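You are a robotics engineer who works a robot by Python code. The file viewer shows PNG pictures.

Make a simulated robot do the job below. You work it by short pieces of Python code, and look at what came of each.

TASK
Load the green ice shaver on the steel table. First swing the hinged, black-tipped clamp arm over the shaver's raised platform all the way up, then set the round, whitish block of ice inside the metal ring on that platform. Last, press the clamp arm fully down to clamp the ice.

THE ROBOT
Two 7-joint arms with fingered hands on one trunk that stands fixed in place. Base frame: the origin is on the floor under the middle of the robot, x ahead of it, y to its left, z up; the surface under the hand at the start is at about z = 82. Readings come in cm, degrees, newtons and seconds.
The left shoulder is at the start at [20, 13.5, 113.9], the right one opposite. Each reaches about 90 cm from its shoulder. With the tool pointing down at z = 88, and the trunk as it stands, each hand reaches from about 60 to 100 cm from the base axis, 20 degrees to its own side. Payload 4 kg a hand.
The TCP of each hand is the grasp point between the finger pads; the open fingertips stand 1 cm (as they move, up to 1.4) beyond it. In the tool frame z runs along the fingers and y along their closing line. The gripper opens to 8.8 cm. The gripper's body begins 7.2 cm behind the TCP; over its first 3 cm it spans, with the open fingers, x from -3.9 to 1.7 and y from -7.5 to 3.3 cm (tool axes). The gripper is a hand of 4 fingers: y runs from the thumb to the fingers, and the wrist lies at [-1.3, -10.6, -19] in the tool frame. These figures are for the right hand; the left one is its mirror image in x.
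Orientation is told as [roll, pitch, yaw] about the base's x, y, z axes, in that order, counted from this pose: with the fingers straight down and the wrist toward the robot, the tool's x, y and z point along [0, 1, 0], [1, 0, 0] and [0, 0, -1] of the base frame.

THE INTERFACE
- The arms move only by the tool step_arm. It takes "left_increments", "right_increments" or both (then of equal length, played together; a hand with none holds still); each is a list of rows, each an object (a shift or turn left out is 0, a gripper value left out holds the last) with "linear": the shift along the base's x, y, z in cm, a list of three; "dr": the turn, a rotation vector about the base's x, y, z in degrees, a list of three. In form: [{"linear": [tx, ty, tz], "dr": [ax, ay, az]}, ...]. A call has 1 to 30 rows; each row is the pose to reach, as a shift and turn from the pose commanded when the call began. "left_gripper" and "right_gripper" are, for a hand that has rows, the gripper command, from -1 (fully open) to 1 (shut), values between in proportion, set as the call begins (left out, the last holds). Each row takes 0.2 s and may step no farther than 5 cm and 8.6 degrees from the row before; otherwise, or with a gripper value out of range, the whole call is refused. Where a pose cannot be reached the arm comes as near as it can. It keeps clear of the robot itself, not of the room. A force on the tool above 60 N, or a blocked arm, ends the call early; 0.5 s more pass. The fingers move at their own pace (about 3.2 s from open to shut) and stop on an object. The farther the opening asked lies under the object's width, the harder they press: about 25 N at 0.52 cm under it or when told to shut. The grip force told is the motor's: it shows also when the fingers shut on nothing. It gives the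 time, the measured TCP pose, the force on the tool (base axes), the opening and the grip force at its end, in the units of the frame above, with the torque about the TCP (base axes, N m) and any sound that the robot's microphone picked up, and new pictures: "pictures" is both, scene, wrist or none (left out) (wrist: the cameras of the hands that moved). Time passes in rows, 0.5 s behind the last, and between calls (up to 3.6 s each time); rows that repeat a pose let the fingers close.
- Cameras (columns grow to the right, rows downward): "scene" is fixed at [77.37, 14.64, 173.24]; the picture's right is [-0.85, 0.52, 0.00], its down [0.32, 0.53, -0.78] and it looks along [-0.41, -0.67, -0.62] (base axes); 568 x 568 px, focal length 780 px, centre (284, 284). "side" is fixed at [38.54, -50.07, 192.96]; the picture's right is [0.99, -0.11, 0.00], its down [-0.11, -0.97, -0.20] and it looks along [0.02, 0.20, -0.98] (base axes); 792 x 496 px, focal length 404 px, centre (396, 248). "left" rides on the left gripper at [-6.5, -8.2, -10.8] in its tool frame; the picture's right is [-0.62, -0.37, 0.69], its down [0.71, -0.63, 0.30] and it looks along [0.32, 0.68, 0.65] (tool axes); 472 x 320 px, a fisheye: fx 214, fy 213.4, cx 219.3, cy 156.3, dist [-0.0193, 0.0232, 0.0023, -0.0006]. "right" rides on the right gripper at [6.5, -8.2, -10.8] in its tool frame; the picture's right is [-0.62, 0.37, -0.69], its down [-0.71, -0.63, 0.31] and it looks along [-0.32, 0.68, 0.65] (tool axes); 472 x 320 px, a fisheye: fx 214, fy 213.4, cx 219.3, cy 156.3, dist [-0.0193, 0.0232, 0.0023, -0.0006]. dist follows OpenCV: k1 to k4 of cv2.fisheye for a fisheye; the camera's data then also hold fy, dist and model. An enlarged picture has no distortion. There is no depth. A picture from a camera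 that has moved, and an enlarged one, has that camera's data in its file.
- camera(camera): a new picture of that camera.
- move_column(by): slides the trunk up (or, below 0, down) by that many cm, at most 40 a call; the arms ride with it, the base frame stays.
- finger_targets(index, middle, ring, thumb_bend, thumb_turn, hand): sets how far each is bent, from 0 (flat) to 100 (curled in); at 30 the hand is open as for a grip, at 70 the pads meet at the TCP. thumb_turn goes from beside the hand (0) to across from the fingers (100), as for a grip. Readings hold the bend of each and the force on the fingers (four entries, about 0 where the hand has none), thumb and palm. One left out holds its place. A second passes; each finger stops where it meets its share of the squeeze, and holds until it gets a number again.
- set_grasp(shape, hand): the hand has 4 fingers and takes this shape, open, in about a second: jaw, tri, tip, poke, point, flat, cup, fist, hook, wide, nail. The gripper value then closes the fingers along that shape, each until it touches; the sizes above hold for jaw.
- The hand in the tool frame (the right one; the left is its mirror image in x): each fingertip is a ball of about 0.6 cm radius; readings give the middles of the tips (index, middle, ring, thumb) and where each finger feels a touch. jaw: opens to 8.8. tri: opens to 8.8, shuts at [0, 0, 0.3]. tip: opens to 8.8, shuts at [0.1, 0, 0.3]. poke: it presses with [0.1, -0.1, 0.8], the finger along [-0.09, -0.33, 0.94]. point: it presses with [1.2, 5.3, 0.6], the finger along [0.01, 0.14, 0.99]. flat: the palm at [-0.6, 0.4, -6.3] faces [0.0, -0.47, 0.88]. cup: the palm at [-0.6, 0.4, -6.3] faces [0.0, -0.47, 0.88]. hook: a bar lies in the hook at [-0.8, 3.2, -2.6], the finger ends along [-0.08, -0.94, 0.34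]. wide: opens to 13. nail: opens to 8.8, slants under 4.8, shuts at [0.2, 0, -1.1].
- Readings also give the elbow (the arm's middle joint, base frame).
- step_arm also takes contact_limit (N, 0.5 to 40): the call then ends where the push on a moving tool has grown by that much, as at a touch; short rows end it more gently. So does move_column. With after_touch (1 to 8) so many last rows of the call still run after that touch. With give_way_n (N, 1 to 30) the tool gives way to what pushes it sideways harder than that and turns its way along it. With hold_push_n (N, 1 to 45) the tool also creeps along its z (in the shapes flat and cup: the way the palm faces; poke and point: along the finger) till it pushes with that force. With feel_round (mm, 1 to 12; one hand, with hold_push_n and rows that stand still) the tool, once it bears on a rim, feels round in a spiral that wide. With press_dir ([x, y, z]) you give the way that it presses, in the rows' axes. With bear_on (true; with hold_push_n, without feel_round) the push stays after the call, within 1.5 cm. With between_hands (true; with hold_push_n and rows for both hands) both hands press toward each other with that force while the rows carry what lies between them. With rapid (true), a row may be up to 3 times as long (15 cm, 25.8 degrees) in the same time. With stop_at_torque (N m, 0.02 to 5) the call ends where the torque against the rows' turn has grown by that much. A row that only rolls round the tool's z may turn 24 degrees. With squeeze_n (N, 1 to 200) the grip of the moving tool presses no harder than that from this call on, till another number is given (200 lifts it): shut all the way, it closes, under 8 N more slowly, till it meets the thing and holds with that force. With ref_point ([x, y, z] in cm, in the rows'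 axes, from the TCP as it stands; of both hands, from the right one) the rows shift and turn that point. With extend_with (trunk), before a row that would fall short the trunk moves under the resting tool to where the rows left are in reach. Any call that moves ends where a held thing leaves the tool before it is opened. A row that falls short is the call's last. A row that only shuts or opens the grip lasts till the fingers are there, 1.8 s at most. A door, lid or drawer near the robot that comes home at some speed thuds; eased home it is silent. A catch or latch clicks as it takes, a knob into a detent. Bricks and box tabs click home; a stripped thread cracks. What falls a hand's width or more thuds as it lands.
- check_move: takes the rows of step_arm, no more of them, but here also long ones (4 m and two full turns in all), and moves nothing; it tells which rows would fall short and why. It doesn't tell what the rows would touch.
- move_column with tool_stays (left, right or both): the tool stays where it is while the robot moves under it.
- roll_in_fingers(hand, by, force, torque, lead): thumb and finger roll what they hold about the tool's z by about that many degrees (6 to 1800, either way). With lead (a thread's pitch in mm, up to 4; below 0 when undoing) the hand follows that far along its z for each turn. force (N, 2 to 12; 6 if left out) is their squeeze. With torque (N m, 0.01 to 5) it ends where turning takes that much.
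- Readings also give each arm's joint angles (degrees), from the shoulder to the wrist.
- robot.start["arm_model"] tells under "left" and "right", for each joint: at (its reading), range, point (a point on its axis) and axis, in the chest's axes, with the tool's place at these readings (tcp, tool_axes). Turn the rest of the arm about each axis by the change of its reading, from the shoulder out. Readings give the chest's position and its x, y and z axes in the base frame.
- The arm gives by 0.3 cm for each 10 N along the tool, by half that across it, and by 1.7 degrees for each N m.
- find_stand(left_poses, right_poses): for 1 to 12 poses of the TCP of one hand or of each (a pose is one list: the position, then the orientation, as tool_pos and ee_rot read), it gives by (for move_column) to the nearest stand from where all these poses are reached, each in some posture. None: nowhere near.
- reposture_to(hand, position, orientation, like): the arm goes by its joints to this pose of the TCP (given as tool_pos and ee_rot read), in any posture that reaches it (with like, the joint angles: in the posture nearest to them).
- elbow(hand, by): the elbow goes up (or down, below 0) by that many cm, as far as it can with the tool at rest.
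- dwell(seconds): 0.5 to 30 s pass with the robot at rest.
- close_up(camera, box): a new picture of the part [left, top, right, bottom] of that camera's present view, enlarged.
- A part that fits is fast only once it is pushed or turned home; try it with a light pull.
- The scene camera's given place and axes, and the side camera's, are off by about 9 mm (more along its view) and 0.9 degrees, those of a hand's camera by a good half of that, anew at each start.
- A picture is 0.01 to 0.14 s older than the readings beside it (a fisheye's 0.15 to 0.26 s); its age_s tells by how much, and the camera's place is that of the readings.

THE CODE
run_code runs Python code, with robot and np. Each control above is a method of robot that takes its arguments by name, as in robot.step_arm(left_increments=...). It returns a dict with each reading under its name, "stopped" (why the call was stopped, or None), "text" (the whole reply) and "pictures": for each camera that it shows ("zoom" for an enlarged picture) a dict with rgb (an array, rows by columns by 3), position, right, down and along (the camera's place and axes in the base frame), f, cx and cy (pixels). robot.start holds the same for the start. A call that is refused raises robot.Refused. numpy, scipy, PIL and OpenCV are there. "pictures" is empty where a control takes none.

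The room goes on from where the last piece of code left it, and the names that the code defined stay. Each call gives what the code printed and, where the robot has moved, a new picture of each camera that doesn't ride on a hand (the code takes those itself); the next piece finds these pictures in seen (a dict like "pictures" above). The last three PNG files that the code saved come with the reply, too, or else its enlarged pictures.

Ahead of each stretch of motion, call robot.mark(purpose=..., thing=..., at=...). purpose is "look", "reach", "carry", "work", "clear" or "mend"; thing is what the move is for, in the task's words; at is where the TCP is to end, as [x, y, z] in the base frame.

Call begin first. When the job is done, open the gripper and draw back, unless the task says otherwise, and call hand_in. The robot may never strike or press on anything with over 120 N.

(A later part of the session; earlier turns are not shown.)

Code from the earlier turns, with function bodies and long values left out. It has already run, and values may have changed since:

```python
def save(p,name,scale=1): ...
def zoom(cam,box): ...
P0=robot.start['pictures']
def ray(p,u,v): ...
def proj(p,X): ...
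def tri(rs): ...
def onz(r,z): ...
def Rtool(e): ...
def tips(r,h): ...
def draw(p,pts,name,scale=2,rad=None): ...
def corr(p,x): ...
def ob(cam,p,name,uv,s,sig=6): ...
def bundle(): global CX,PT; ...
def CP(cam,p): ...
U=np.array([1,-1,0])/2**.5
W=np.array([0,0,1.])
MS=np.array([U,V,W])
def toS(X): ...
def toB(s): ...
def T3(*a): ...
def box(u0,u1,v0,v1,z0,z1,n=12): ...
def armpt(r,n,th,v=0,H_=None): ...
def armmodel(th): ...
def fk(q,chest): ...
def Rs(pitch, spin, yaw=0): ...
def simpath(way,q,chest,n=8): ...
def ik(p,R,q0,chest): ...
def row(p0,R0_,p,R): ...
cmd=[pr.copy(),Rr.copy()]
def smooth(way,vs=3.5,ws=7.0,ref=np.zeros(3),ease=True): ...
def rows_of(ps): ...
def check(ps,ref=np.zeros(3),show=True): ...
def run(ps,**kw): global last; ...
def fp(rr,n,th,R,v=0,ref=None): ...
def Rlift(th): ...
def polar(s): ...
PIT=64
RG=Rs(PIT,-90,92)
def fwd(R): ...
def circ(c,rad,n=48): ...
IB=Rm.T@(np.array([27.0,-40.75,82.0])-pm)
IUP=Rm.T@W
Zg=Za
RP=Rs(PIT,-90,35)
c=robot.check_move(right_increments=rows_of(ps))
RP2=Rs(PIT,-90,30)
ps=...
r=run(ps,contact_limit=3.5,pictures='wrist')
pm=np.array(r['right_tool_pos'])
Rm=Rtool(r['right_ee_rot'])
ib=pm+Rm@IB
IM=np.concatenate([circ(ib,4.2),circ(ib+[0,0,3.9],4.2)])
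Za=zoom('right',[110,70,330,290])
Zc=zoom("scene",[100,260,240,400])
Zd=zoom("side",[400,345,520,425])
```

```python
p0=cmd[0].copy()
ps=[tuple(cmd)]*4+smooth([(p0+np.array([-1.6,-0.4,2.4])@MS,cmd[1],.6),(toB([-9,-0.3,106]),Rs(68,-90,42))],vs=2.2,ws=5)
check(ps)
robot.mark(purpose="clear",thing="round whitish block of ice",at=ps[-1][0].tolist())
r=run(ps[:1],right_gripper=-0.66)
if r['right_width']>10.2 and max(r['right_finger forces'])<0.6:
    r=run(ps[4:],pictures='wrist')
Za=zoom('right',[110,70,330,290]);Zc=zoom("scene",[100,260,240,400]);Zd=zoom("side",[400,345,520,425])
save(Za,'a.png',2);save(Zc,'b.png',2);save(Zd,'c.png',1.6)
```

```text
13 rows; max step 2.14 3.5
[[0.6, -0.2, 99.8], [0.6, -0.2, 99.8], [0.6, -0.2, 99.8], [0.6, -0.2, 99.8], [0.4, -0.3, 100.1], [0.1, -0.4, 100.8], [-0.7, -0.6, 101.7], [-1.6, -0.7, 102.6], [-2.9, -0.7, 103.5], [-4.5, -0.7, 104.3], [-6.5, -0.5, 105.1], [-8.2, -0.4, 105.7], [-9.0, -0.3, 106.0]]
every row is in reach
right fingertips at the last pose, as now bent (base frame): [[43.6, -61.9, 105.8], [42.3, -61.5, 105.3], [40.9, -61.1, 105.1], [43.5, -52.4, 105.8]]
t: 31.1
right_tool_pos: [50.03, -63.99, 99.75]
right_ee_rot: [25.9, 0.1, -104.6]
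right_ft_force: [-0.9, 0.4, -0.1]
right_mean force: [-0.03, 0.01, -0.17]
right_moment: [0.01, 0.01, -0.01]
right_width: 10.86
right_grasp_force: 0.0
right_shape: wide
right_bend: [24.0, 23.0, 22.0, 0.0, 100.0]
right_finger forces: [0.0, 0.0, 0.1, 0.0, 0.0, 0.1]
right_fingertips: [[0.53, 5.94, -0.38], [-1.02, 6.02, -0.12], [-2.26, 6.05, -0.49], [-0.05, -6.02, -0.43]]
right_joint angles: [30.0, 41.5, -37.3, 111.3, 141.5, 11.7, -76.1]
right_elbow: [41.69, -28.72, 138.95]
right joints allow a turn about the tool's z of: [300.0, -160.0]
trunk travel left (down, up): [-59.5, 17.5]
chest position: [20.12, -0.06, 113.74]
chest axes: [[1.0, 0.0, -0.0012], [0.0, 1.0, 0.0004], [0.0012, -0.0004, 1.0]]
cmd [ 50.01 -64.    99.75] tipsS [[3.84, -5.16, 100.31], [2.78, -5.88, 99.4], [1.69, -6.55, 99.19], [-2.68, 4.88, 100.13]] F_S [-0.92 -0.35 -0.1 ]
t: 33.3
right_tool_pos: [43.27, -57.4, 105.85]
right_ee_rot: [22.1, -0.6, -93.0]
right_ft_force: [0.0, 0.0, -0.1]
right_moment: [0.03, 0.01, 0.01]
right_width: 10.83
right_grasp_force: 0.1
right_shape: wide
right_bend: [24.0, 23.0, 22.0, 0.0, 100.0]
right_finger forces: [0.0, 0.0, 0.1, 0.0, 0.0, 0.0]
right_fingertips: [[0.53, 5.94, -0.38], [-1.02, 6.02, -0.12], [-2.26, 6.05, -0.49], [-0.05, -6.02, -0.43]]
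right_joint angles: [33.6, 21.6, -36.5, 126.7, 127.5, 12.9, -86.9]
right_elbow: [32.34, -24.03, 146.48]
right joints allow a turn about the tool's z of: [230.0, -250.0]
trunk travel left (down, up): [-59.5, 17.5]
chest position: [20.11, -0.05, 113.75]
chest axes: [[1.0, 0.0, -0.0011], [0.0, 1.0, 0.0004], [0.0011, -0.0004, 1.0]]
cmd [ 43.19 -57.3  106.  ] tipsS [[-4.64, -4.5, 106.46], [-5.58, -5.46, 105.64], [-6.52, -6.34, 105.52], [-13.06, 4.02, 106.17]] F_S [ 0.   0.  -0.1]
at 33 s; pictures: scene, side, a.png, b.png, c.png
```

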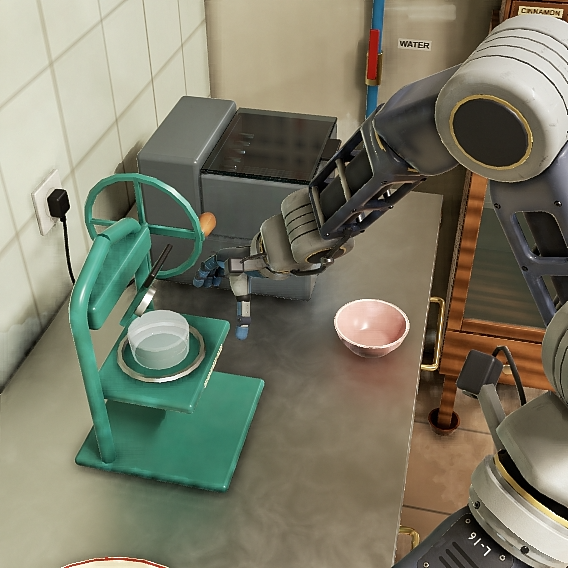

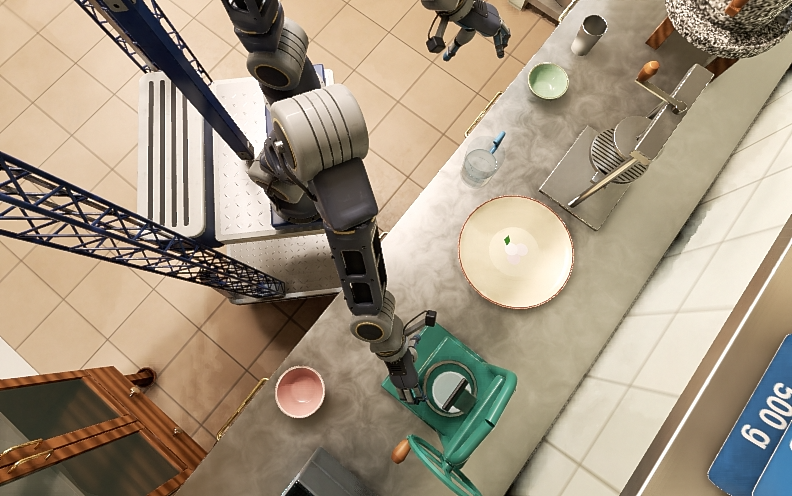

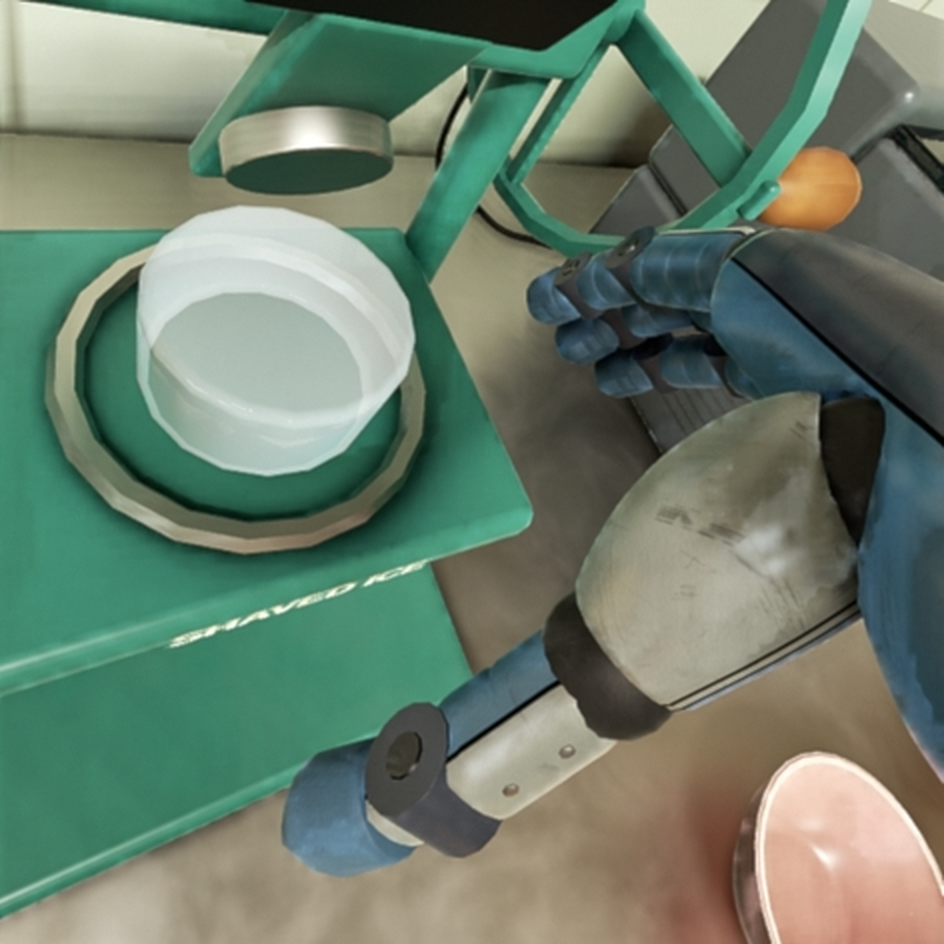

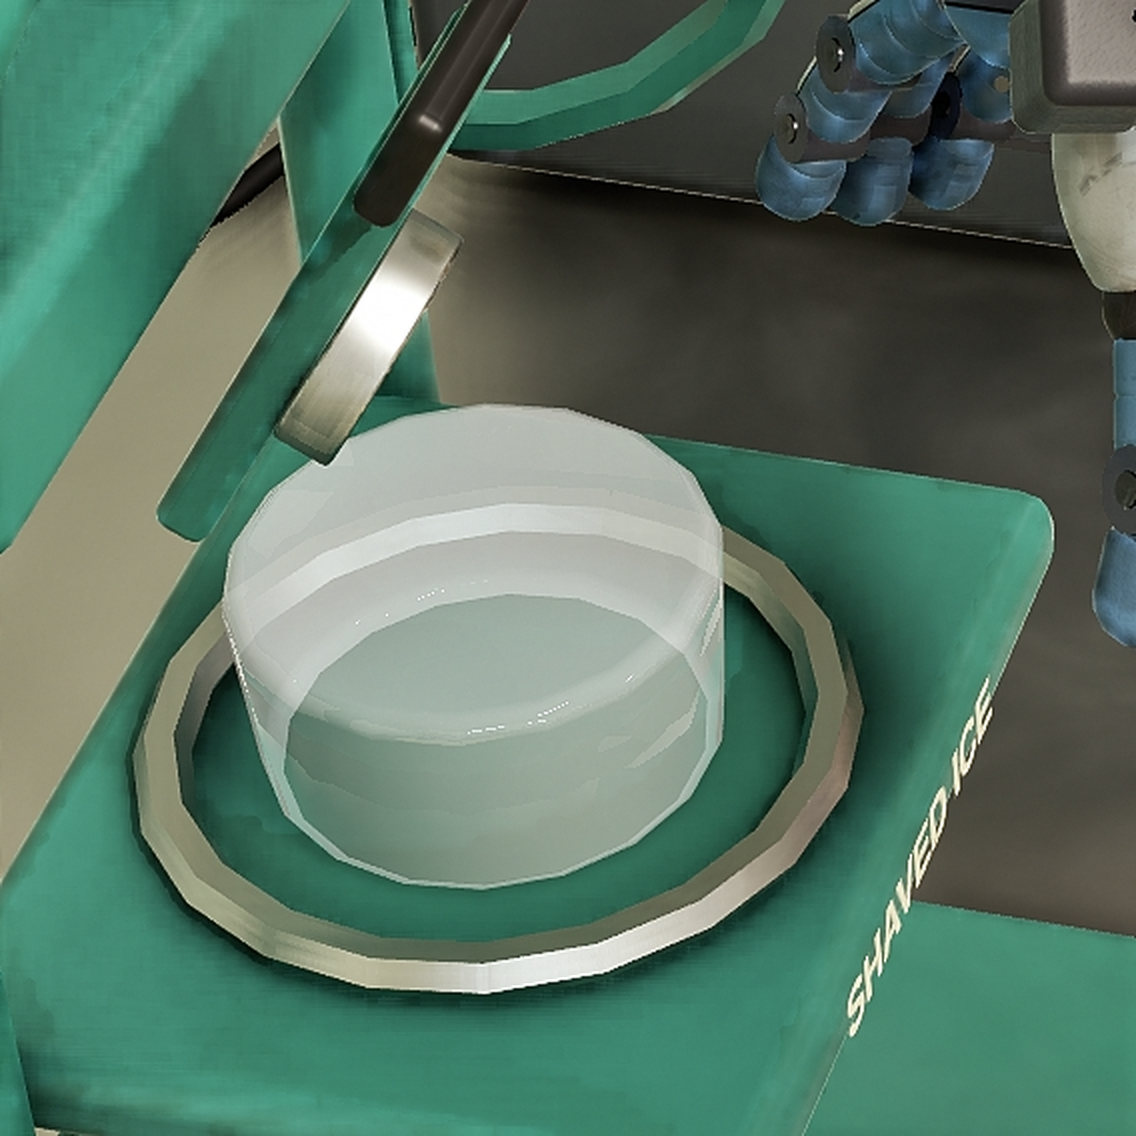

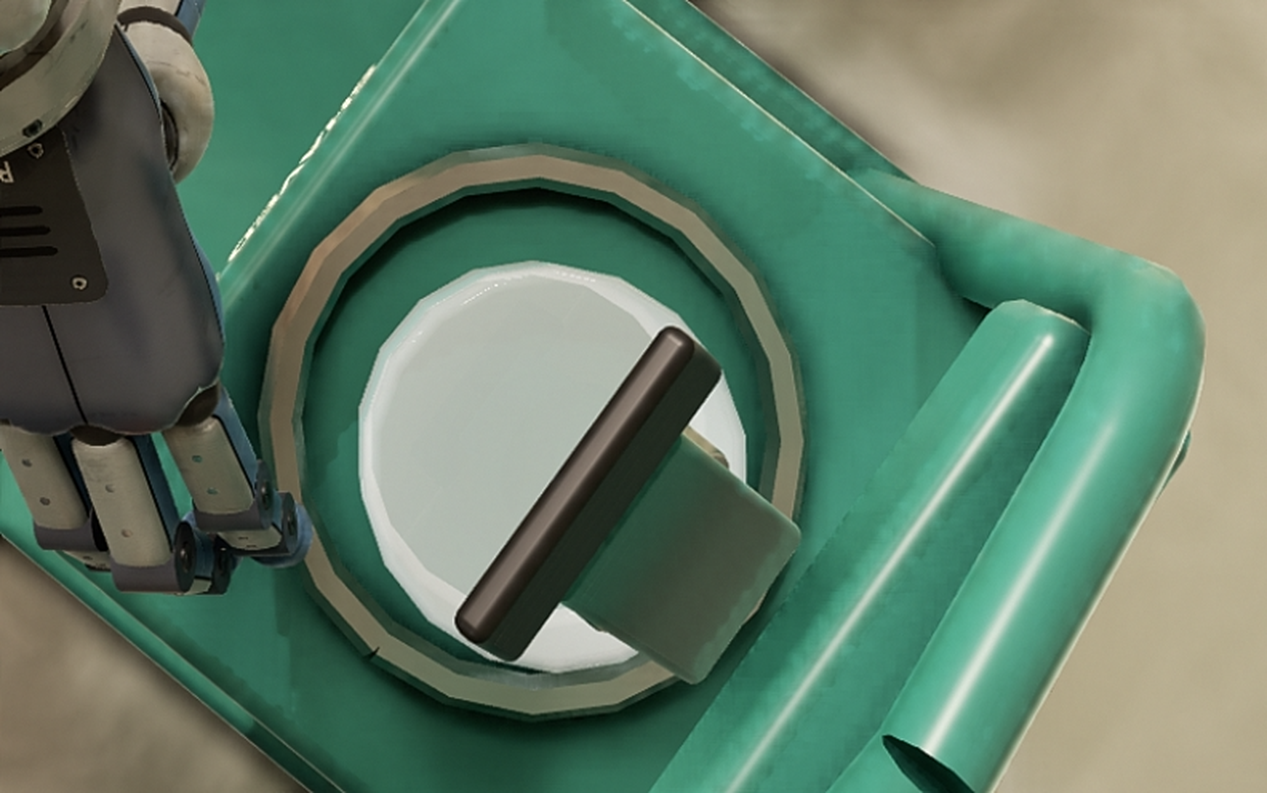

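```python
MID=np.array([-0.95,4.6,0.35])
RC=Rs(86,-90,88)
ps=smooth([(toB([-6.3,-2.3,112.5]),Rs(76,-90,64)),(toB([-3.8,-0.5,115.8]),Rs(84,-90,82)),(toB([-0.7,0,115.3]),RC,.7),(toB(armpt(11.2,1.7,61)),RC,.5)],vs=2.0,ws=5.5,ref=MID)
check(ps,MID)
arc=[fp(11.1,1.05,th,RC,ref=MID) for th in (50,35,20,5,-5)]
c=robot.check_move(right_increments=rows_of(ps+arc));print(c['text'])
if 'every row is in reach' in c['text']:
    robot.mark(purpose="reach",thing="black-tipped clamp arm",at=ps[-1][0].tolist())
    r=run(ps,right_gripper=-0.23,pictures='wrist')
    Za=zoom('right',[150,70,300,230]);Zc=zoom("scene",[90,190,260,360]);Zd=zoom("side",[400,345,520,425])
    save(Za,'a.png',2);save(Zc,'b.png',2);save(Zd,'c.png',1.6)
```

```text
15 rows; max step 1.78 5.86
[[-6.6, -4.1, 106.0], [-6.7, -3.7, 107.4], [-6.7, -3.3, 109.2], [-6.6, -2.8, 110.8], [-6.4, -2.4, 112.1], [-6.0, -2.0, 113.3], [-5.4, -1.6, 114.5], [-4.7, -1.0, 115.4], [-3.9, -0.5, 115.8], [-2.6, -0.2, 115.7], [-1.1, -0.0, 115.4], [-0.4, 0.0, 115.0], [0.1, 0.0, 114.2], [0.2, 0.0, 113.3], [0.3, -0.0, 112.9]]
every row is in reach
right fingertips at the last pose, as now bent (base frame): [[51.9, -63.7, 113.7], [50.9, -64.8, 113.4], [49.9, -65.7, 113.6], [43.4, -55.3, 113.7]]
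every row is in reach
right fingertips at the last pose, as now bent (base frame): [[46.8, -58.6, 103.2], [45.8, -59.7, 102.9], [44.8, -60.6, 103.1], [38.3, -50.2, 103.1]]
t: 36.7
right_tool_pos: [47.43, -59.78, 113.15]
right_ee_rot: [3.9, -0.2, -47.3]
right_ft_force: [-0.3, -0.5, 0.8]
right_moment: [-0.01, 0.0, 0.02]
right_width: 7.74
right_grasp_force: 0.1
right_shape: wide
right_bend: [34.0, 34.0, 34.0, 35.0, 98.0]
right_finger forces: [0.0, 0.0, 0.1, 0.0, 0.1, 0.0]
right_fingertips: [[0.51, 4.62, 0.34], [-0.91, 4.64, 0.29], [-2.31, 4.59, 0.09], [-0.04, -4.71, 0.17]]
right_joint angles: [46.8, 20.7, -23.5, 104.3, 49.8, 30.2, -56.0]
right_elbow: [29.65, -26.06, 146.45]
right joints allow a turn about the tool's z of: [150.0, -130.0]
trunk travel left (down, up): [-59.5, 17.5]
chest position: [20.11, -0.06, 113.75]
chest axes: [[1.0, 0.0, -0.0011], [0.0, 1.0, 0.0004], [0.0011, -0.0004, 1.0]]
cmd [ 47.49 -59.64 113.34] tipsS [[0.39, 1.29, 112.86], [0.35, -0.13, 112.81], [0.25, -1.54, 112.92], [-8.96, 1.1, 112.96]] F_S [ 0.14 -0.57  0.8 ]
at 37 s; pictures: scene, side, a.png, b.png, c.png
```

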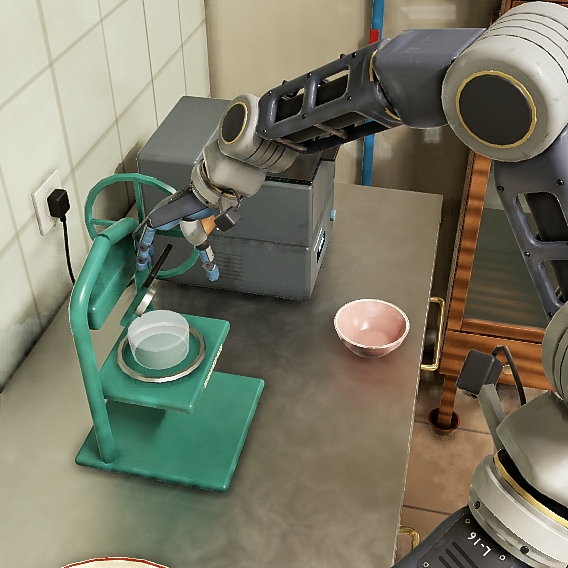

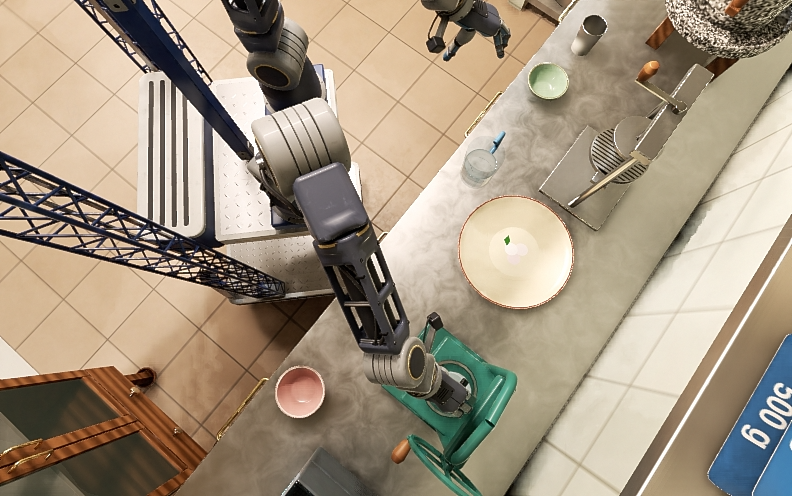

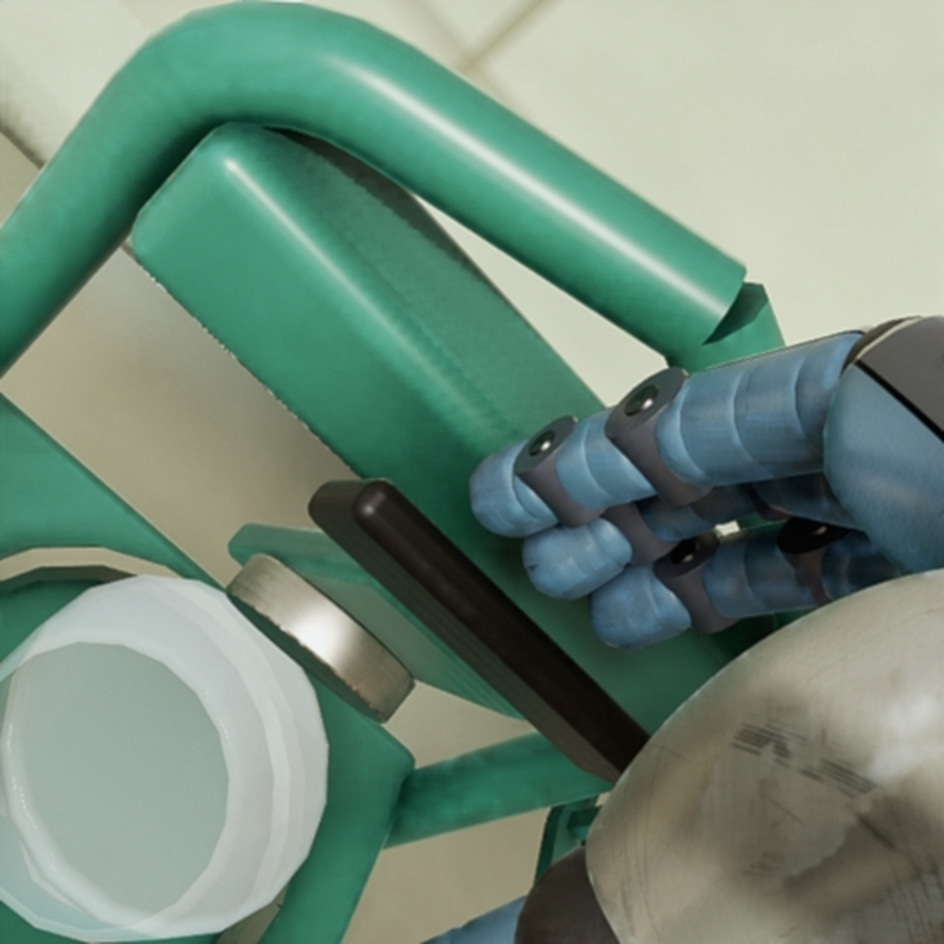

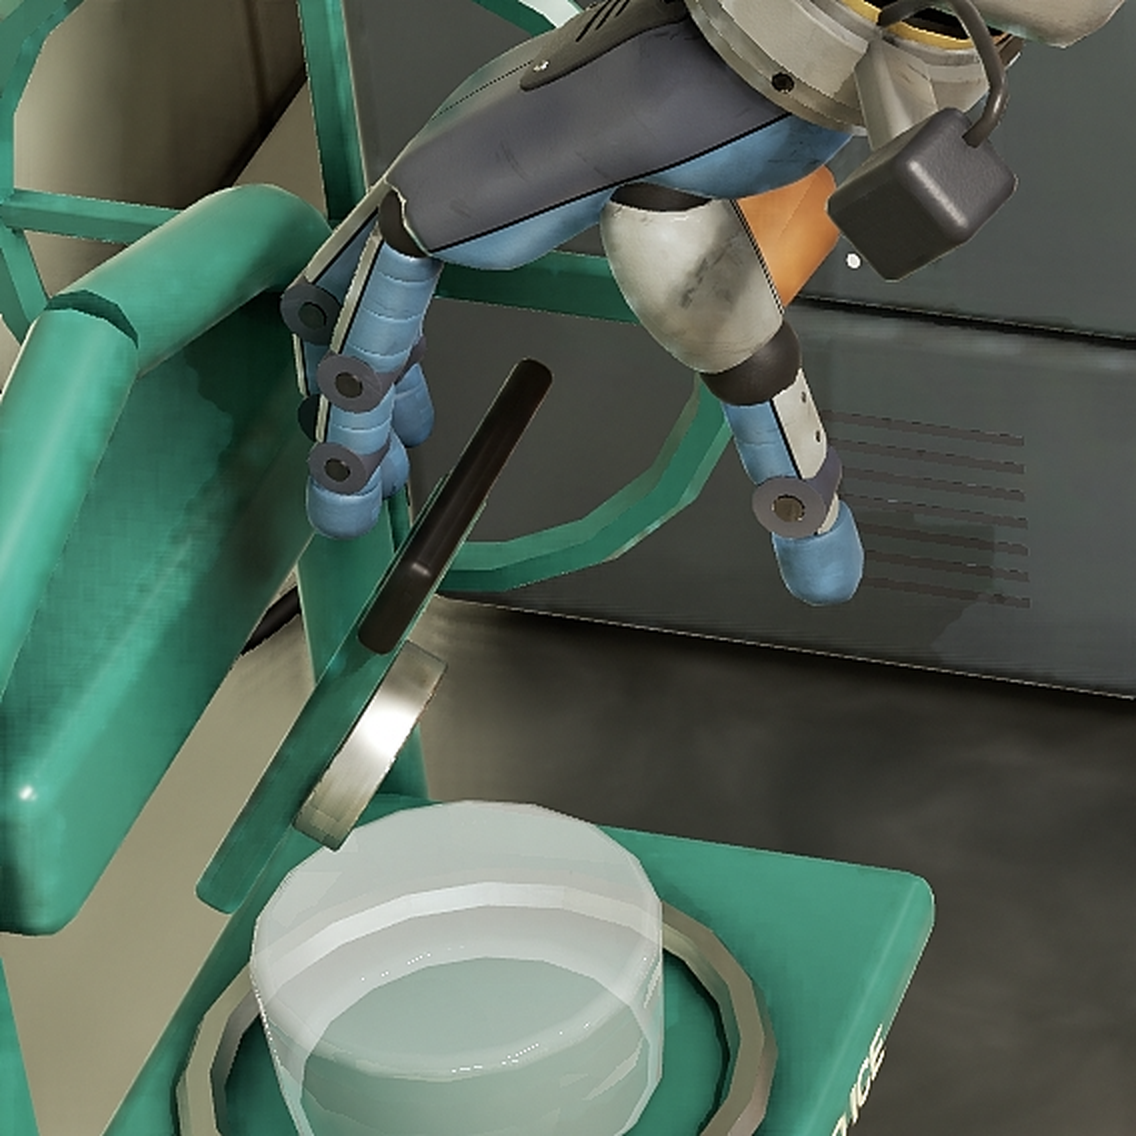

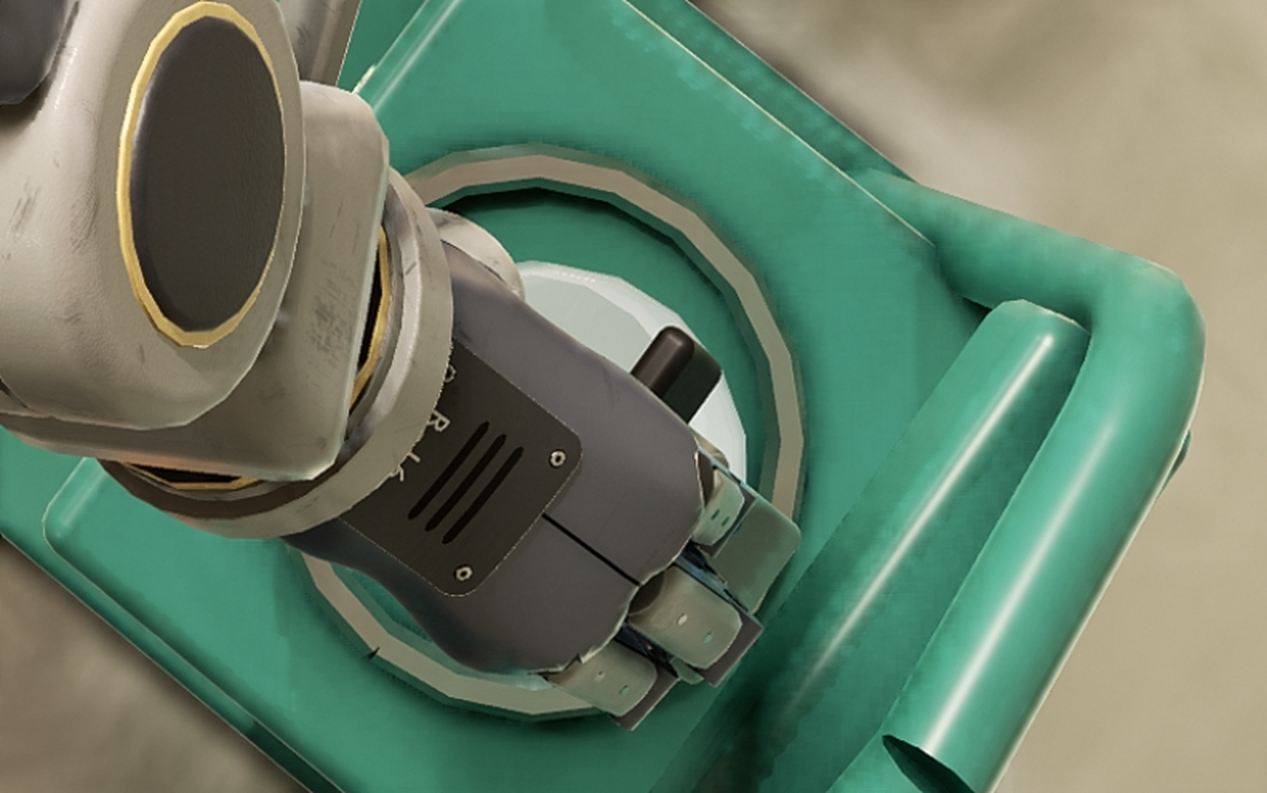

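```python
ths=list(np.linspace(60,5,21))+list(np.linspace(3.8,-4,8))
ps=[fp(11.15,1.25,61,RC,ref=MID)]+[fp(11.1,1.05,th,RC,ref=MID) for th in ths]
robot.mark(purpose="work",thing="black-tipped clamp arm",at=fp(11.1,1.05,0,RC,ref=MID)[0].tolist())
r=run(ps,contact_limit=10,pictures='wrist')
rr,a=polar(toS(tips(r,'right'))[1]); thn=a-np.degrees(1.05/rr); print(rr,a,thn)
Za=zoom('right',[130,70,290,220]);Zc=zoom("scene",[100,260,240,400]);Zd=zoom("side",[400,345,520,425])
A2=toB(armmodel(thn))
save(Za,'a.png',2);draw(CP('scene',Zc),A2,'b.png',2);save(Zd,'c.png',1.6)
```

```text
t: 43.2
right_tool_pos: [42.3, -54.71, 104.17]
right_ee_rot: [4.1, -0.8, -47.3]
right_ft_force: [0.5, 0.2, 3.6]
right_moment: [-0.1, -0.1, -0.01]
right_width: 7.79
right_grasp_force: 0.1
right_shape: wide
right_bend: [34.0, 33.0, 34.0, 35.0, 98.0]
right_finger forces: [0.0, 3.0, 0.1, 0.0, 0.1, 0.0]
right_fingertips: [[0.51, 4.62, 0.34], [-0.91, 4.64, 0.29], [-2.31, 4.59, 0.09], [-0.04, -4.71, 0.17]]
right_touch: [-, [-1.33, 4.8, 1.03], -, -]
right_joint angles: [60.9, 19.8, -10.0, 124.5, 88.1, 19.7, -102.3]
right_elbow: [27.19, -27.55, 146.82]
right joints allow a turn about the tool's z of: [350.0, -200.0]
trunk travel left (down, up): [-59.4, 17.6]
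chest position: [20.1, -0.05, 113.75]
chest axes: [[1.0, 0.0, -0.001], [0.0, 1.0, 0.0003], [0.001, -0.0003, 1.0]]
stopped in row 29 (right hand): the force on the tool changed by as much as was asked; the commanded pose now lies on the row's line, as far along as the tool got
cmd [ 42.3  -54.71 104.17] tipsS [[-6.82, 1.25, 103.93], [-6.86, -0.17, 103.88], [-6.96, -1.58, 103.98], [-16.17, 1.06, 103.93]] F_S [0.21 0.49 3.6 ]
11.169429532626273 8.134779867788776 2.748598925153753
at 43 s; pictures: scene, side, a.png, b.png, c.png
```

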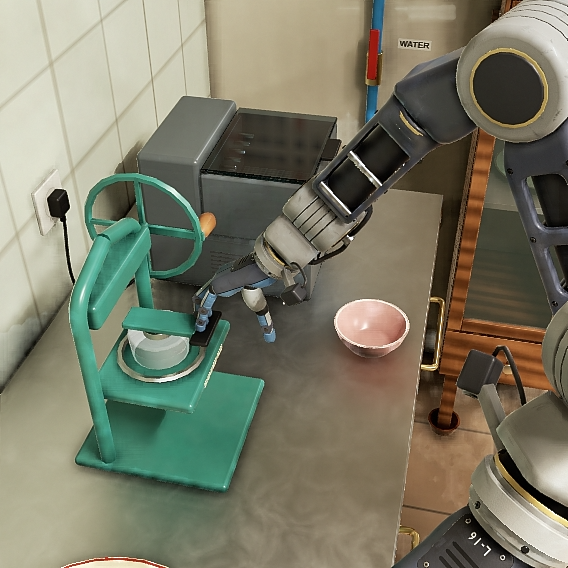

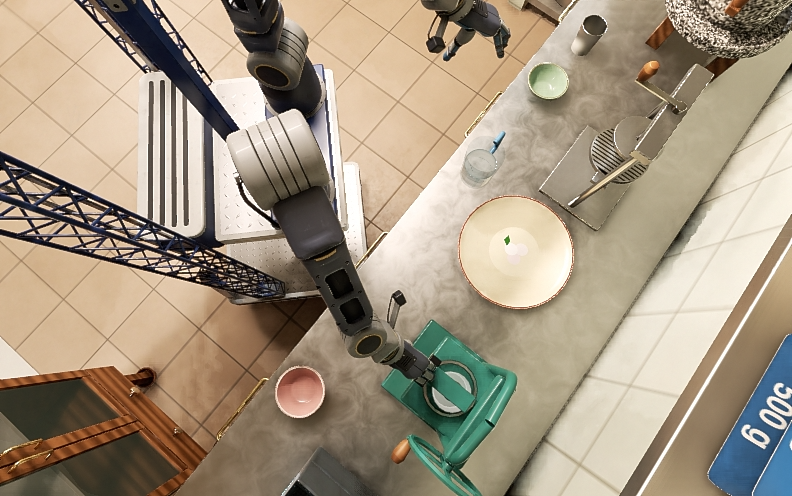

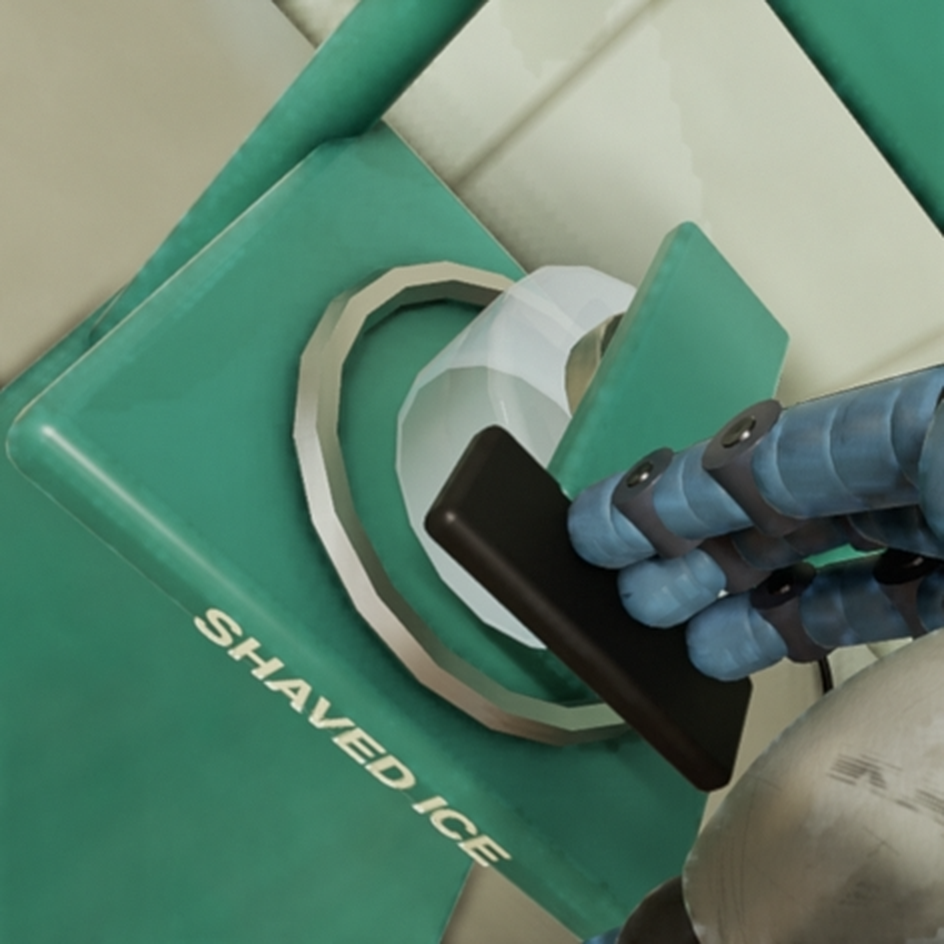

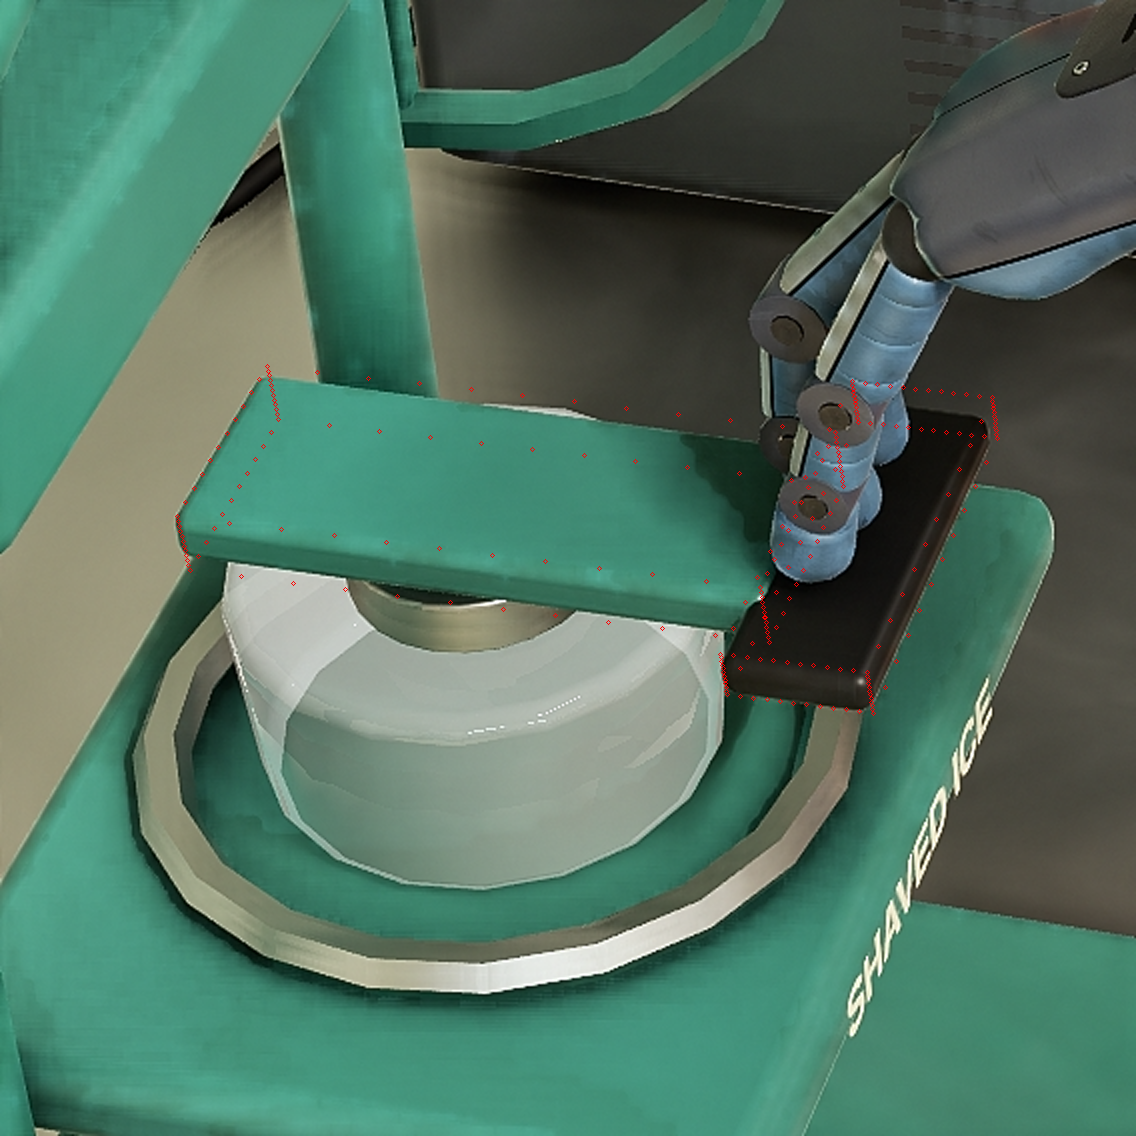

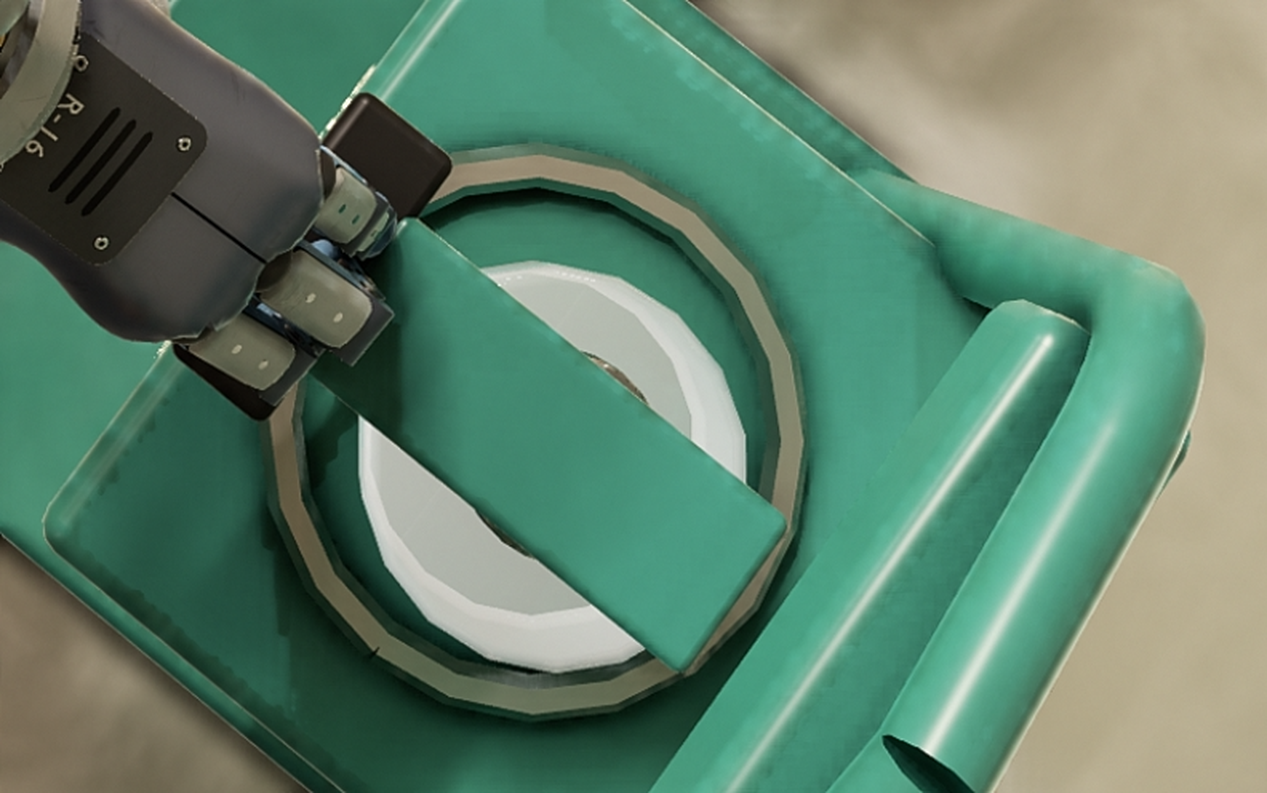

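```python
a=T3(('scene',Zc,(862,684),2),('side',Zd,(367,100),1.6));b=T3(('scene',Zc,(180,516),2),('side',Zd,(783,517),1.6));c=T3(('scene',Zc,(760,599),2),('side',Zd,(411,221),1.6))
print(a,b,c, np.degrees(np.arctan2(c[0][2]-b[0][2],b[0][0]-c[0][0])))
Ze=zoom("scene",[115,285,210,380]);save(Ze,'a.png',2)
Zf=zoom('right',[205,105,255,150]);save(Zf,'b.png',2)
```

```text
(array([ -8.18,   3.36, 102.92]), [0.02, 0.02]) (array([  4.1 ,   2.03, 102.95]), [0.06, 0.06]) (array([ -5.94,   1.92, 103.05]), [0.06, 0.06]) 0.5749390734698892
at 43 s; pictures: a.png, b.png
```

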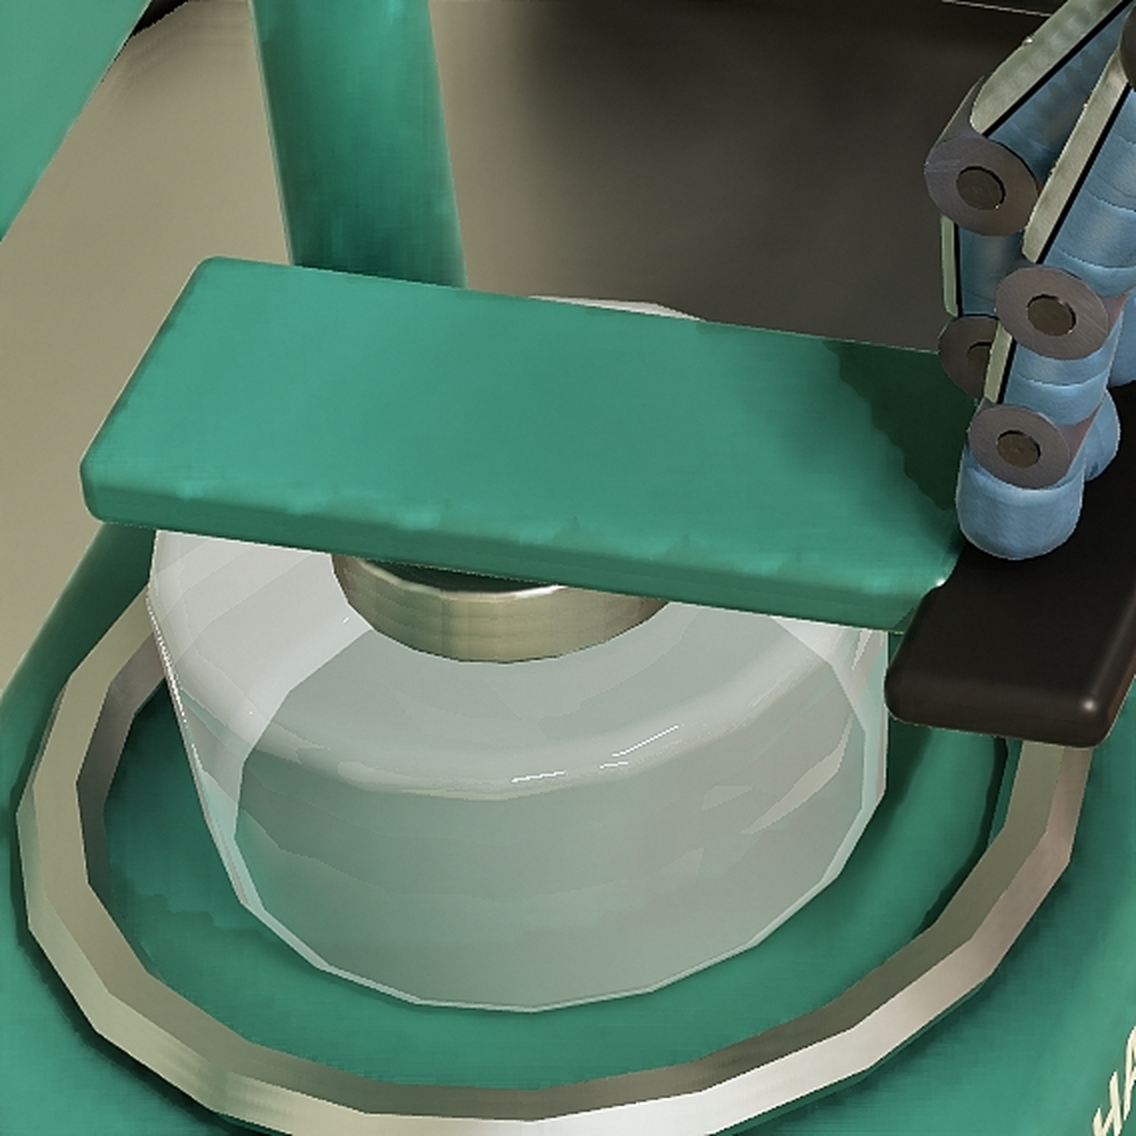

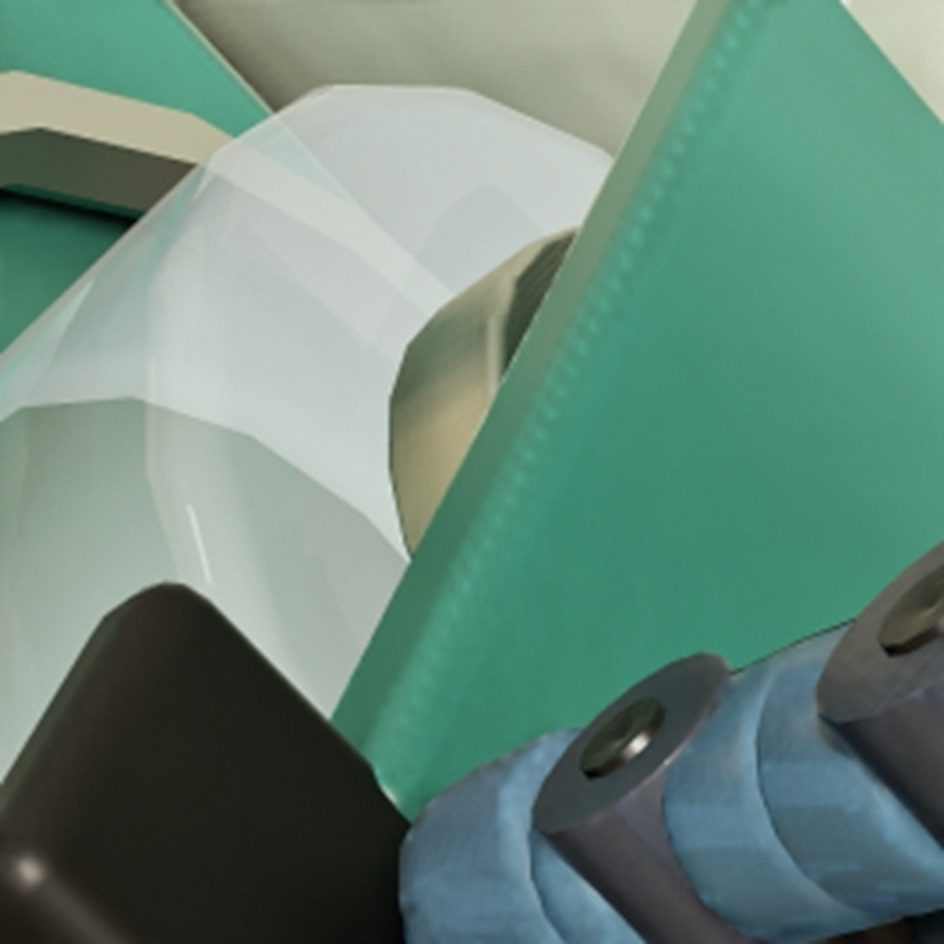

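```python
ps=smooth([(cmd[0]+2.5*W-0.3*U,cmd[1],.7),(toB([-21,-1,119]),cmd[1])],vs=3.0)
robot.mark(purpose="clear",thing="black-tipped clamp arm",at=ps[-1][0].tolist())
r=run(ps,right_gripper=-1,pictures='wrist')
Ze2=zoom("scene",[115,285,210,380])
d=np.abs(Ze2['rgb'].astype(int)-Ze['rgb'].astype(int))
save({'rgb':np.concatenate([Ze2['rgb'],np.clip(d*3,0,255)],axis=1)},'a.png')
sc=robot.camera(camera='scene')['pictures']['scene']
save({'rgb':np.clip(np.abs(sc['rgb'].astype(int)-P0['scene']['rgb'].astype(int))*3,0,255)},'b.png',1.5)
save(r['pictures']['right'],'c.png',2)
```

```text
t: 45.5
right_tool_pos: [34.42, -49.22, 118.69]
right_ee_rot: [4.0, -0.1, -47.2]
right_ft_force: [-0.4, -0.3, 0.7]
right_moment: [0.01, -0.01, 0.01]
right_width: 12.99
right_grasp_force: 0.0
right_shape: wide
right_bend: [13.0, 15.0, 12.0, 0.0, 100.0]
right_finger forces: [0.1, 0.0, 0.0, 0.0, 0.0, 0.1]
right_fingertips: [[0.51, 7.03, -1.24], [-0.98, 7.17, -1.11], [-2.31, 7.2, -1.34], [0.04, -7.09, -1.26]]
right_joint angles: [55.9, -5.7, -22.5, 124.7, 35.3, 34.5, -55.2]
right_elbow: [18.65, -14.29, 150.04]
right joints allow a turn about the tool's z of: [10.0, -190.0]
trunk travel left (down, up): [-59.4, 17.6]
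chest position: [20.09, -0.04, 113.76]
chest axes: [[1.0, 0.0, -0.001], [0.0, 1.0, 0.0003], [0.001, -0.0003, 1.0]]
cmd [ 34.21 -49.31 119.  ] tipsS [[-13.88, -0.64, 119.97], [-13.79, -2.12, 119.74], [-13.82, -3.46, 119.88], [-28.01, -0.57, 119.94]] F_S [-0.07 -0.49  0.7 ]
at 45 s; pictures: scene, side, a.png, b.png, c.png
```

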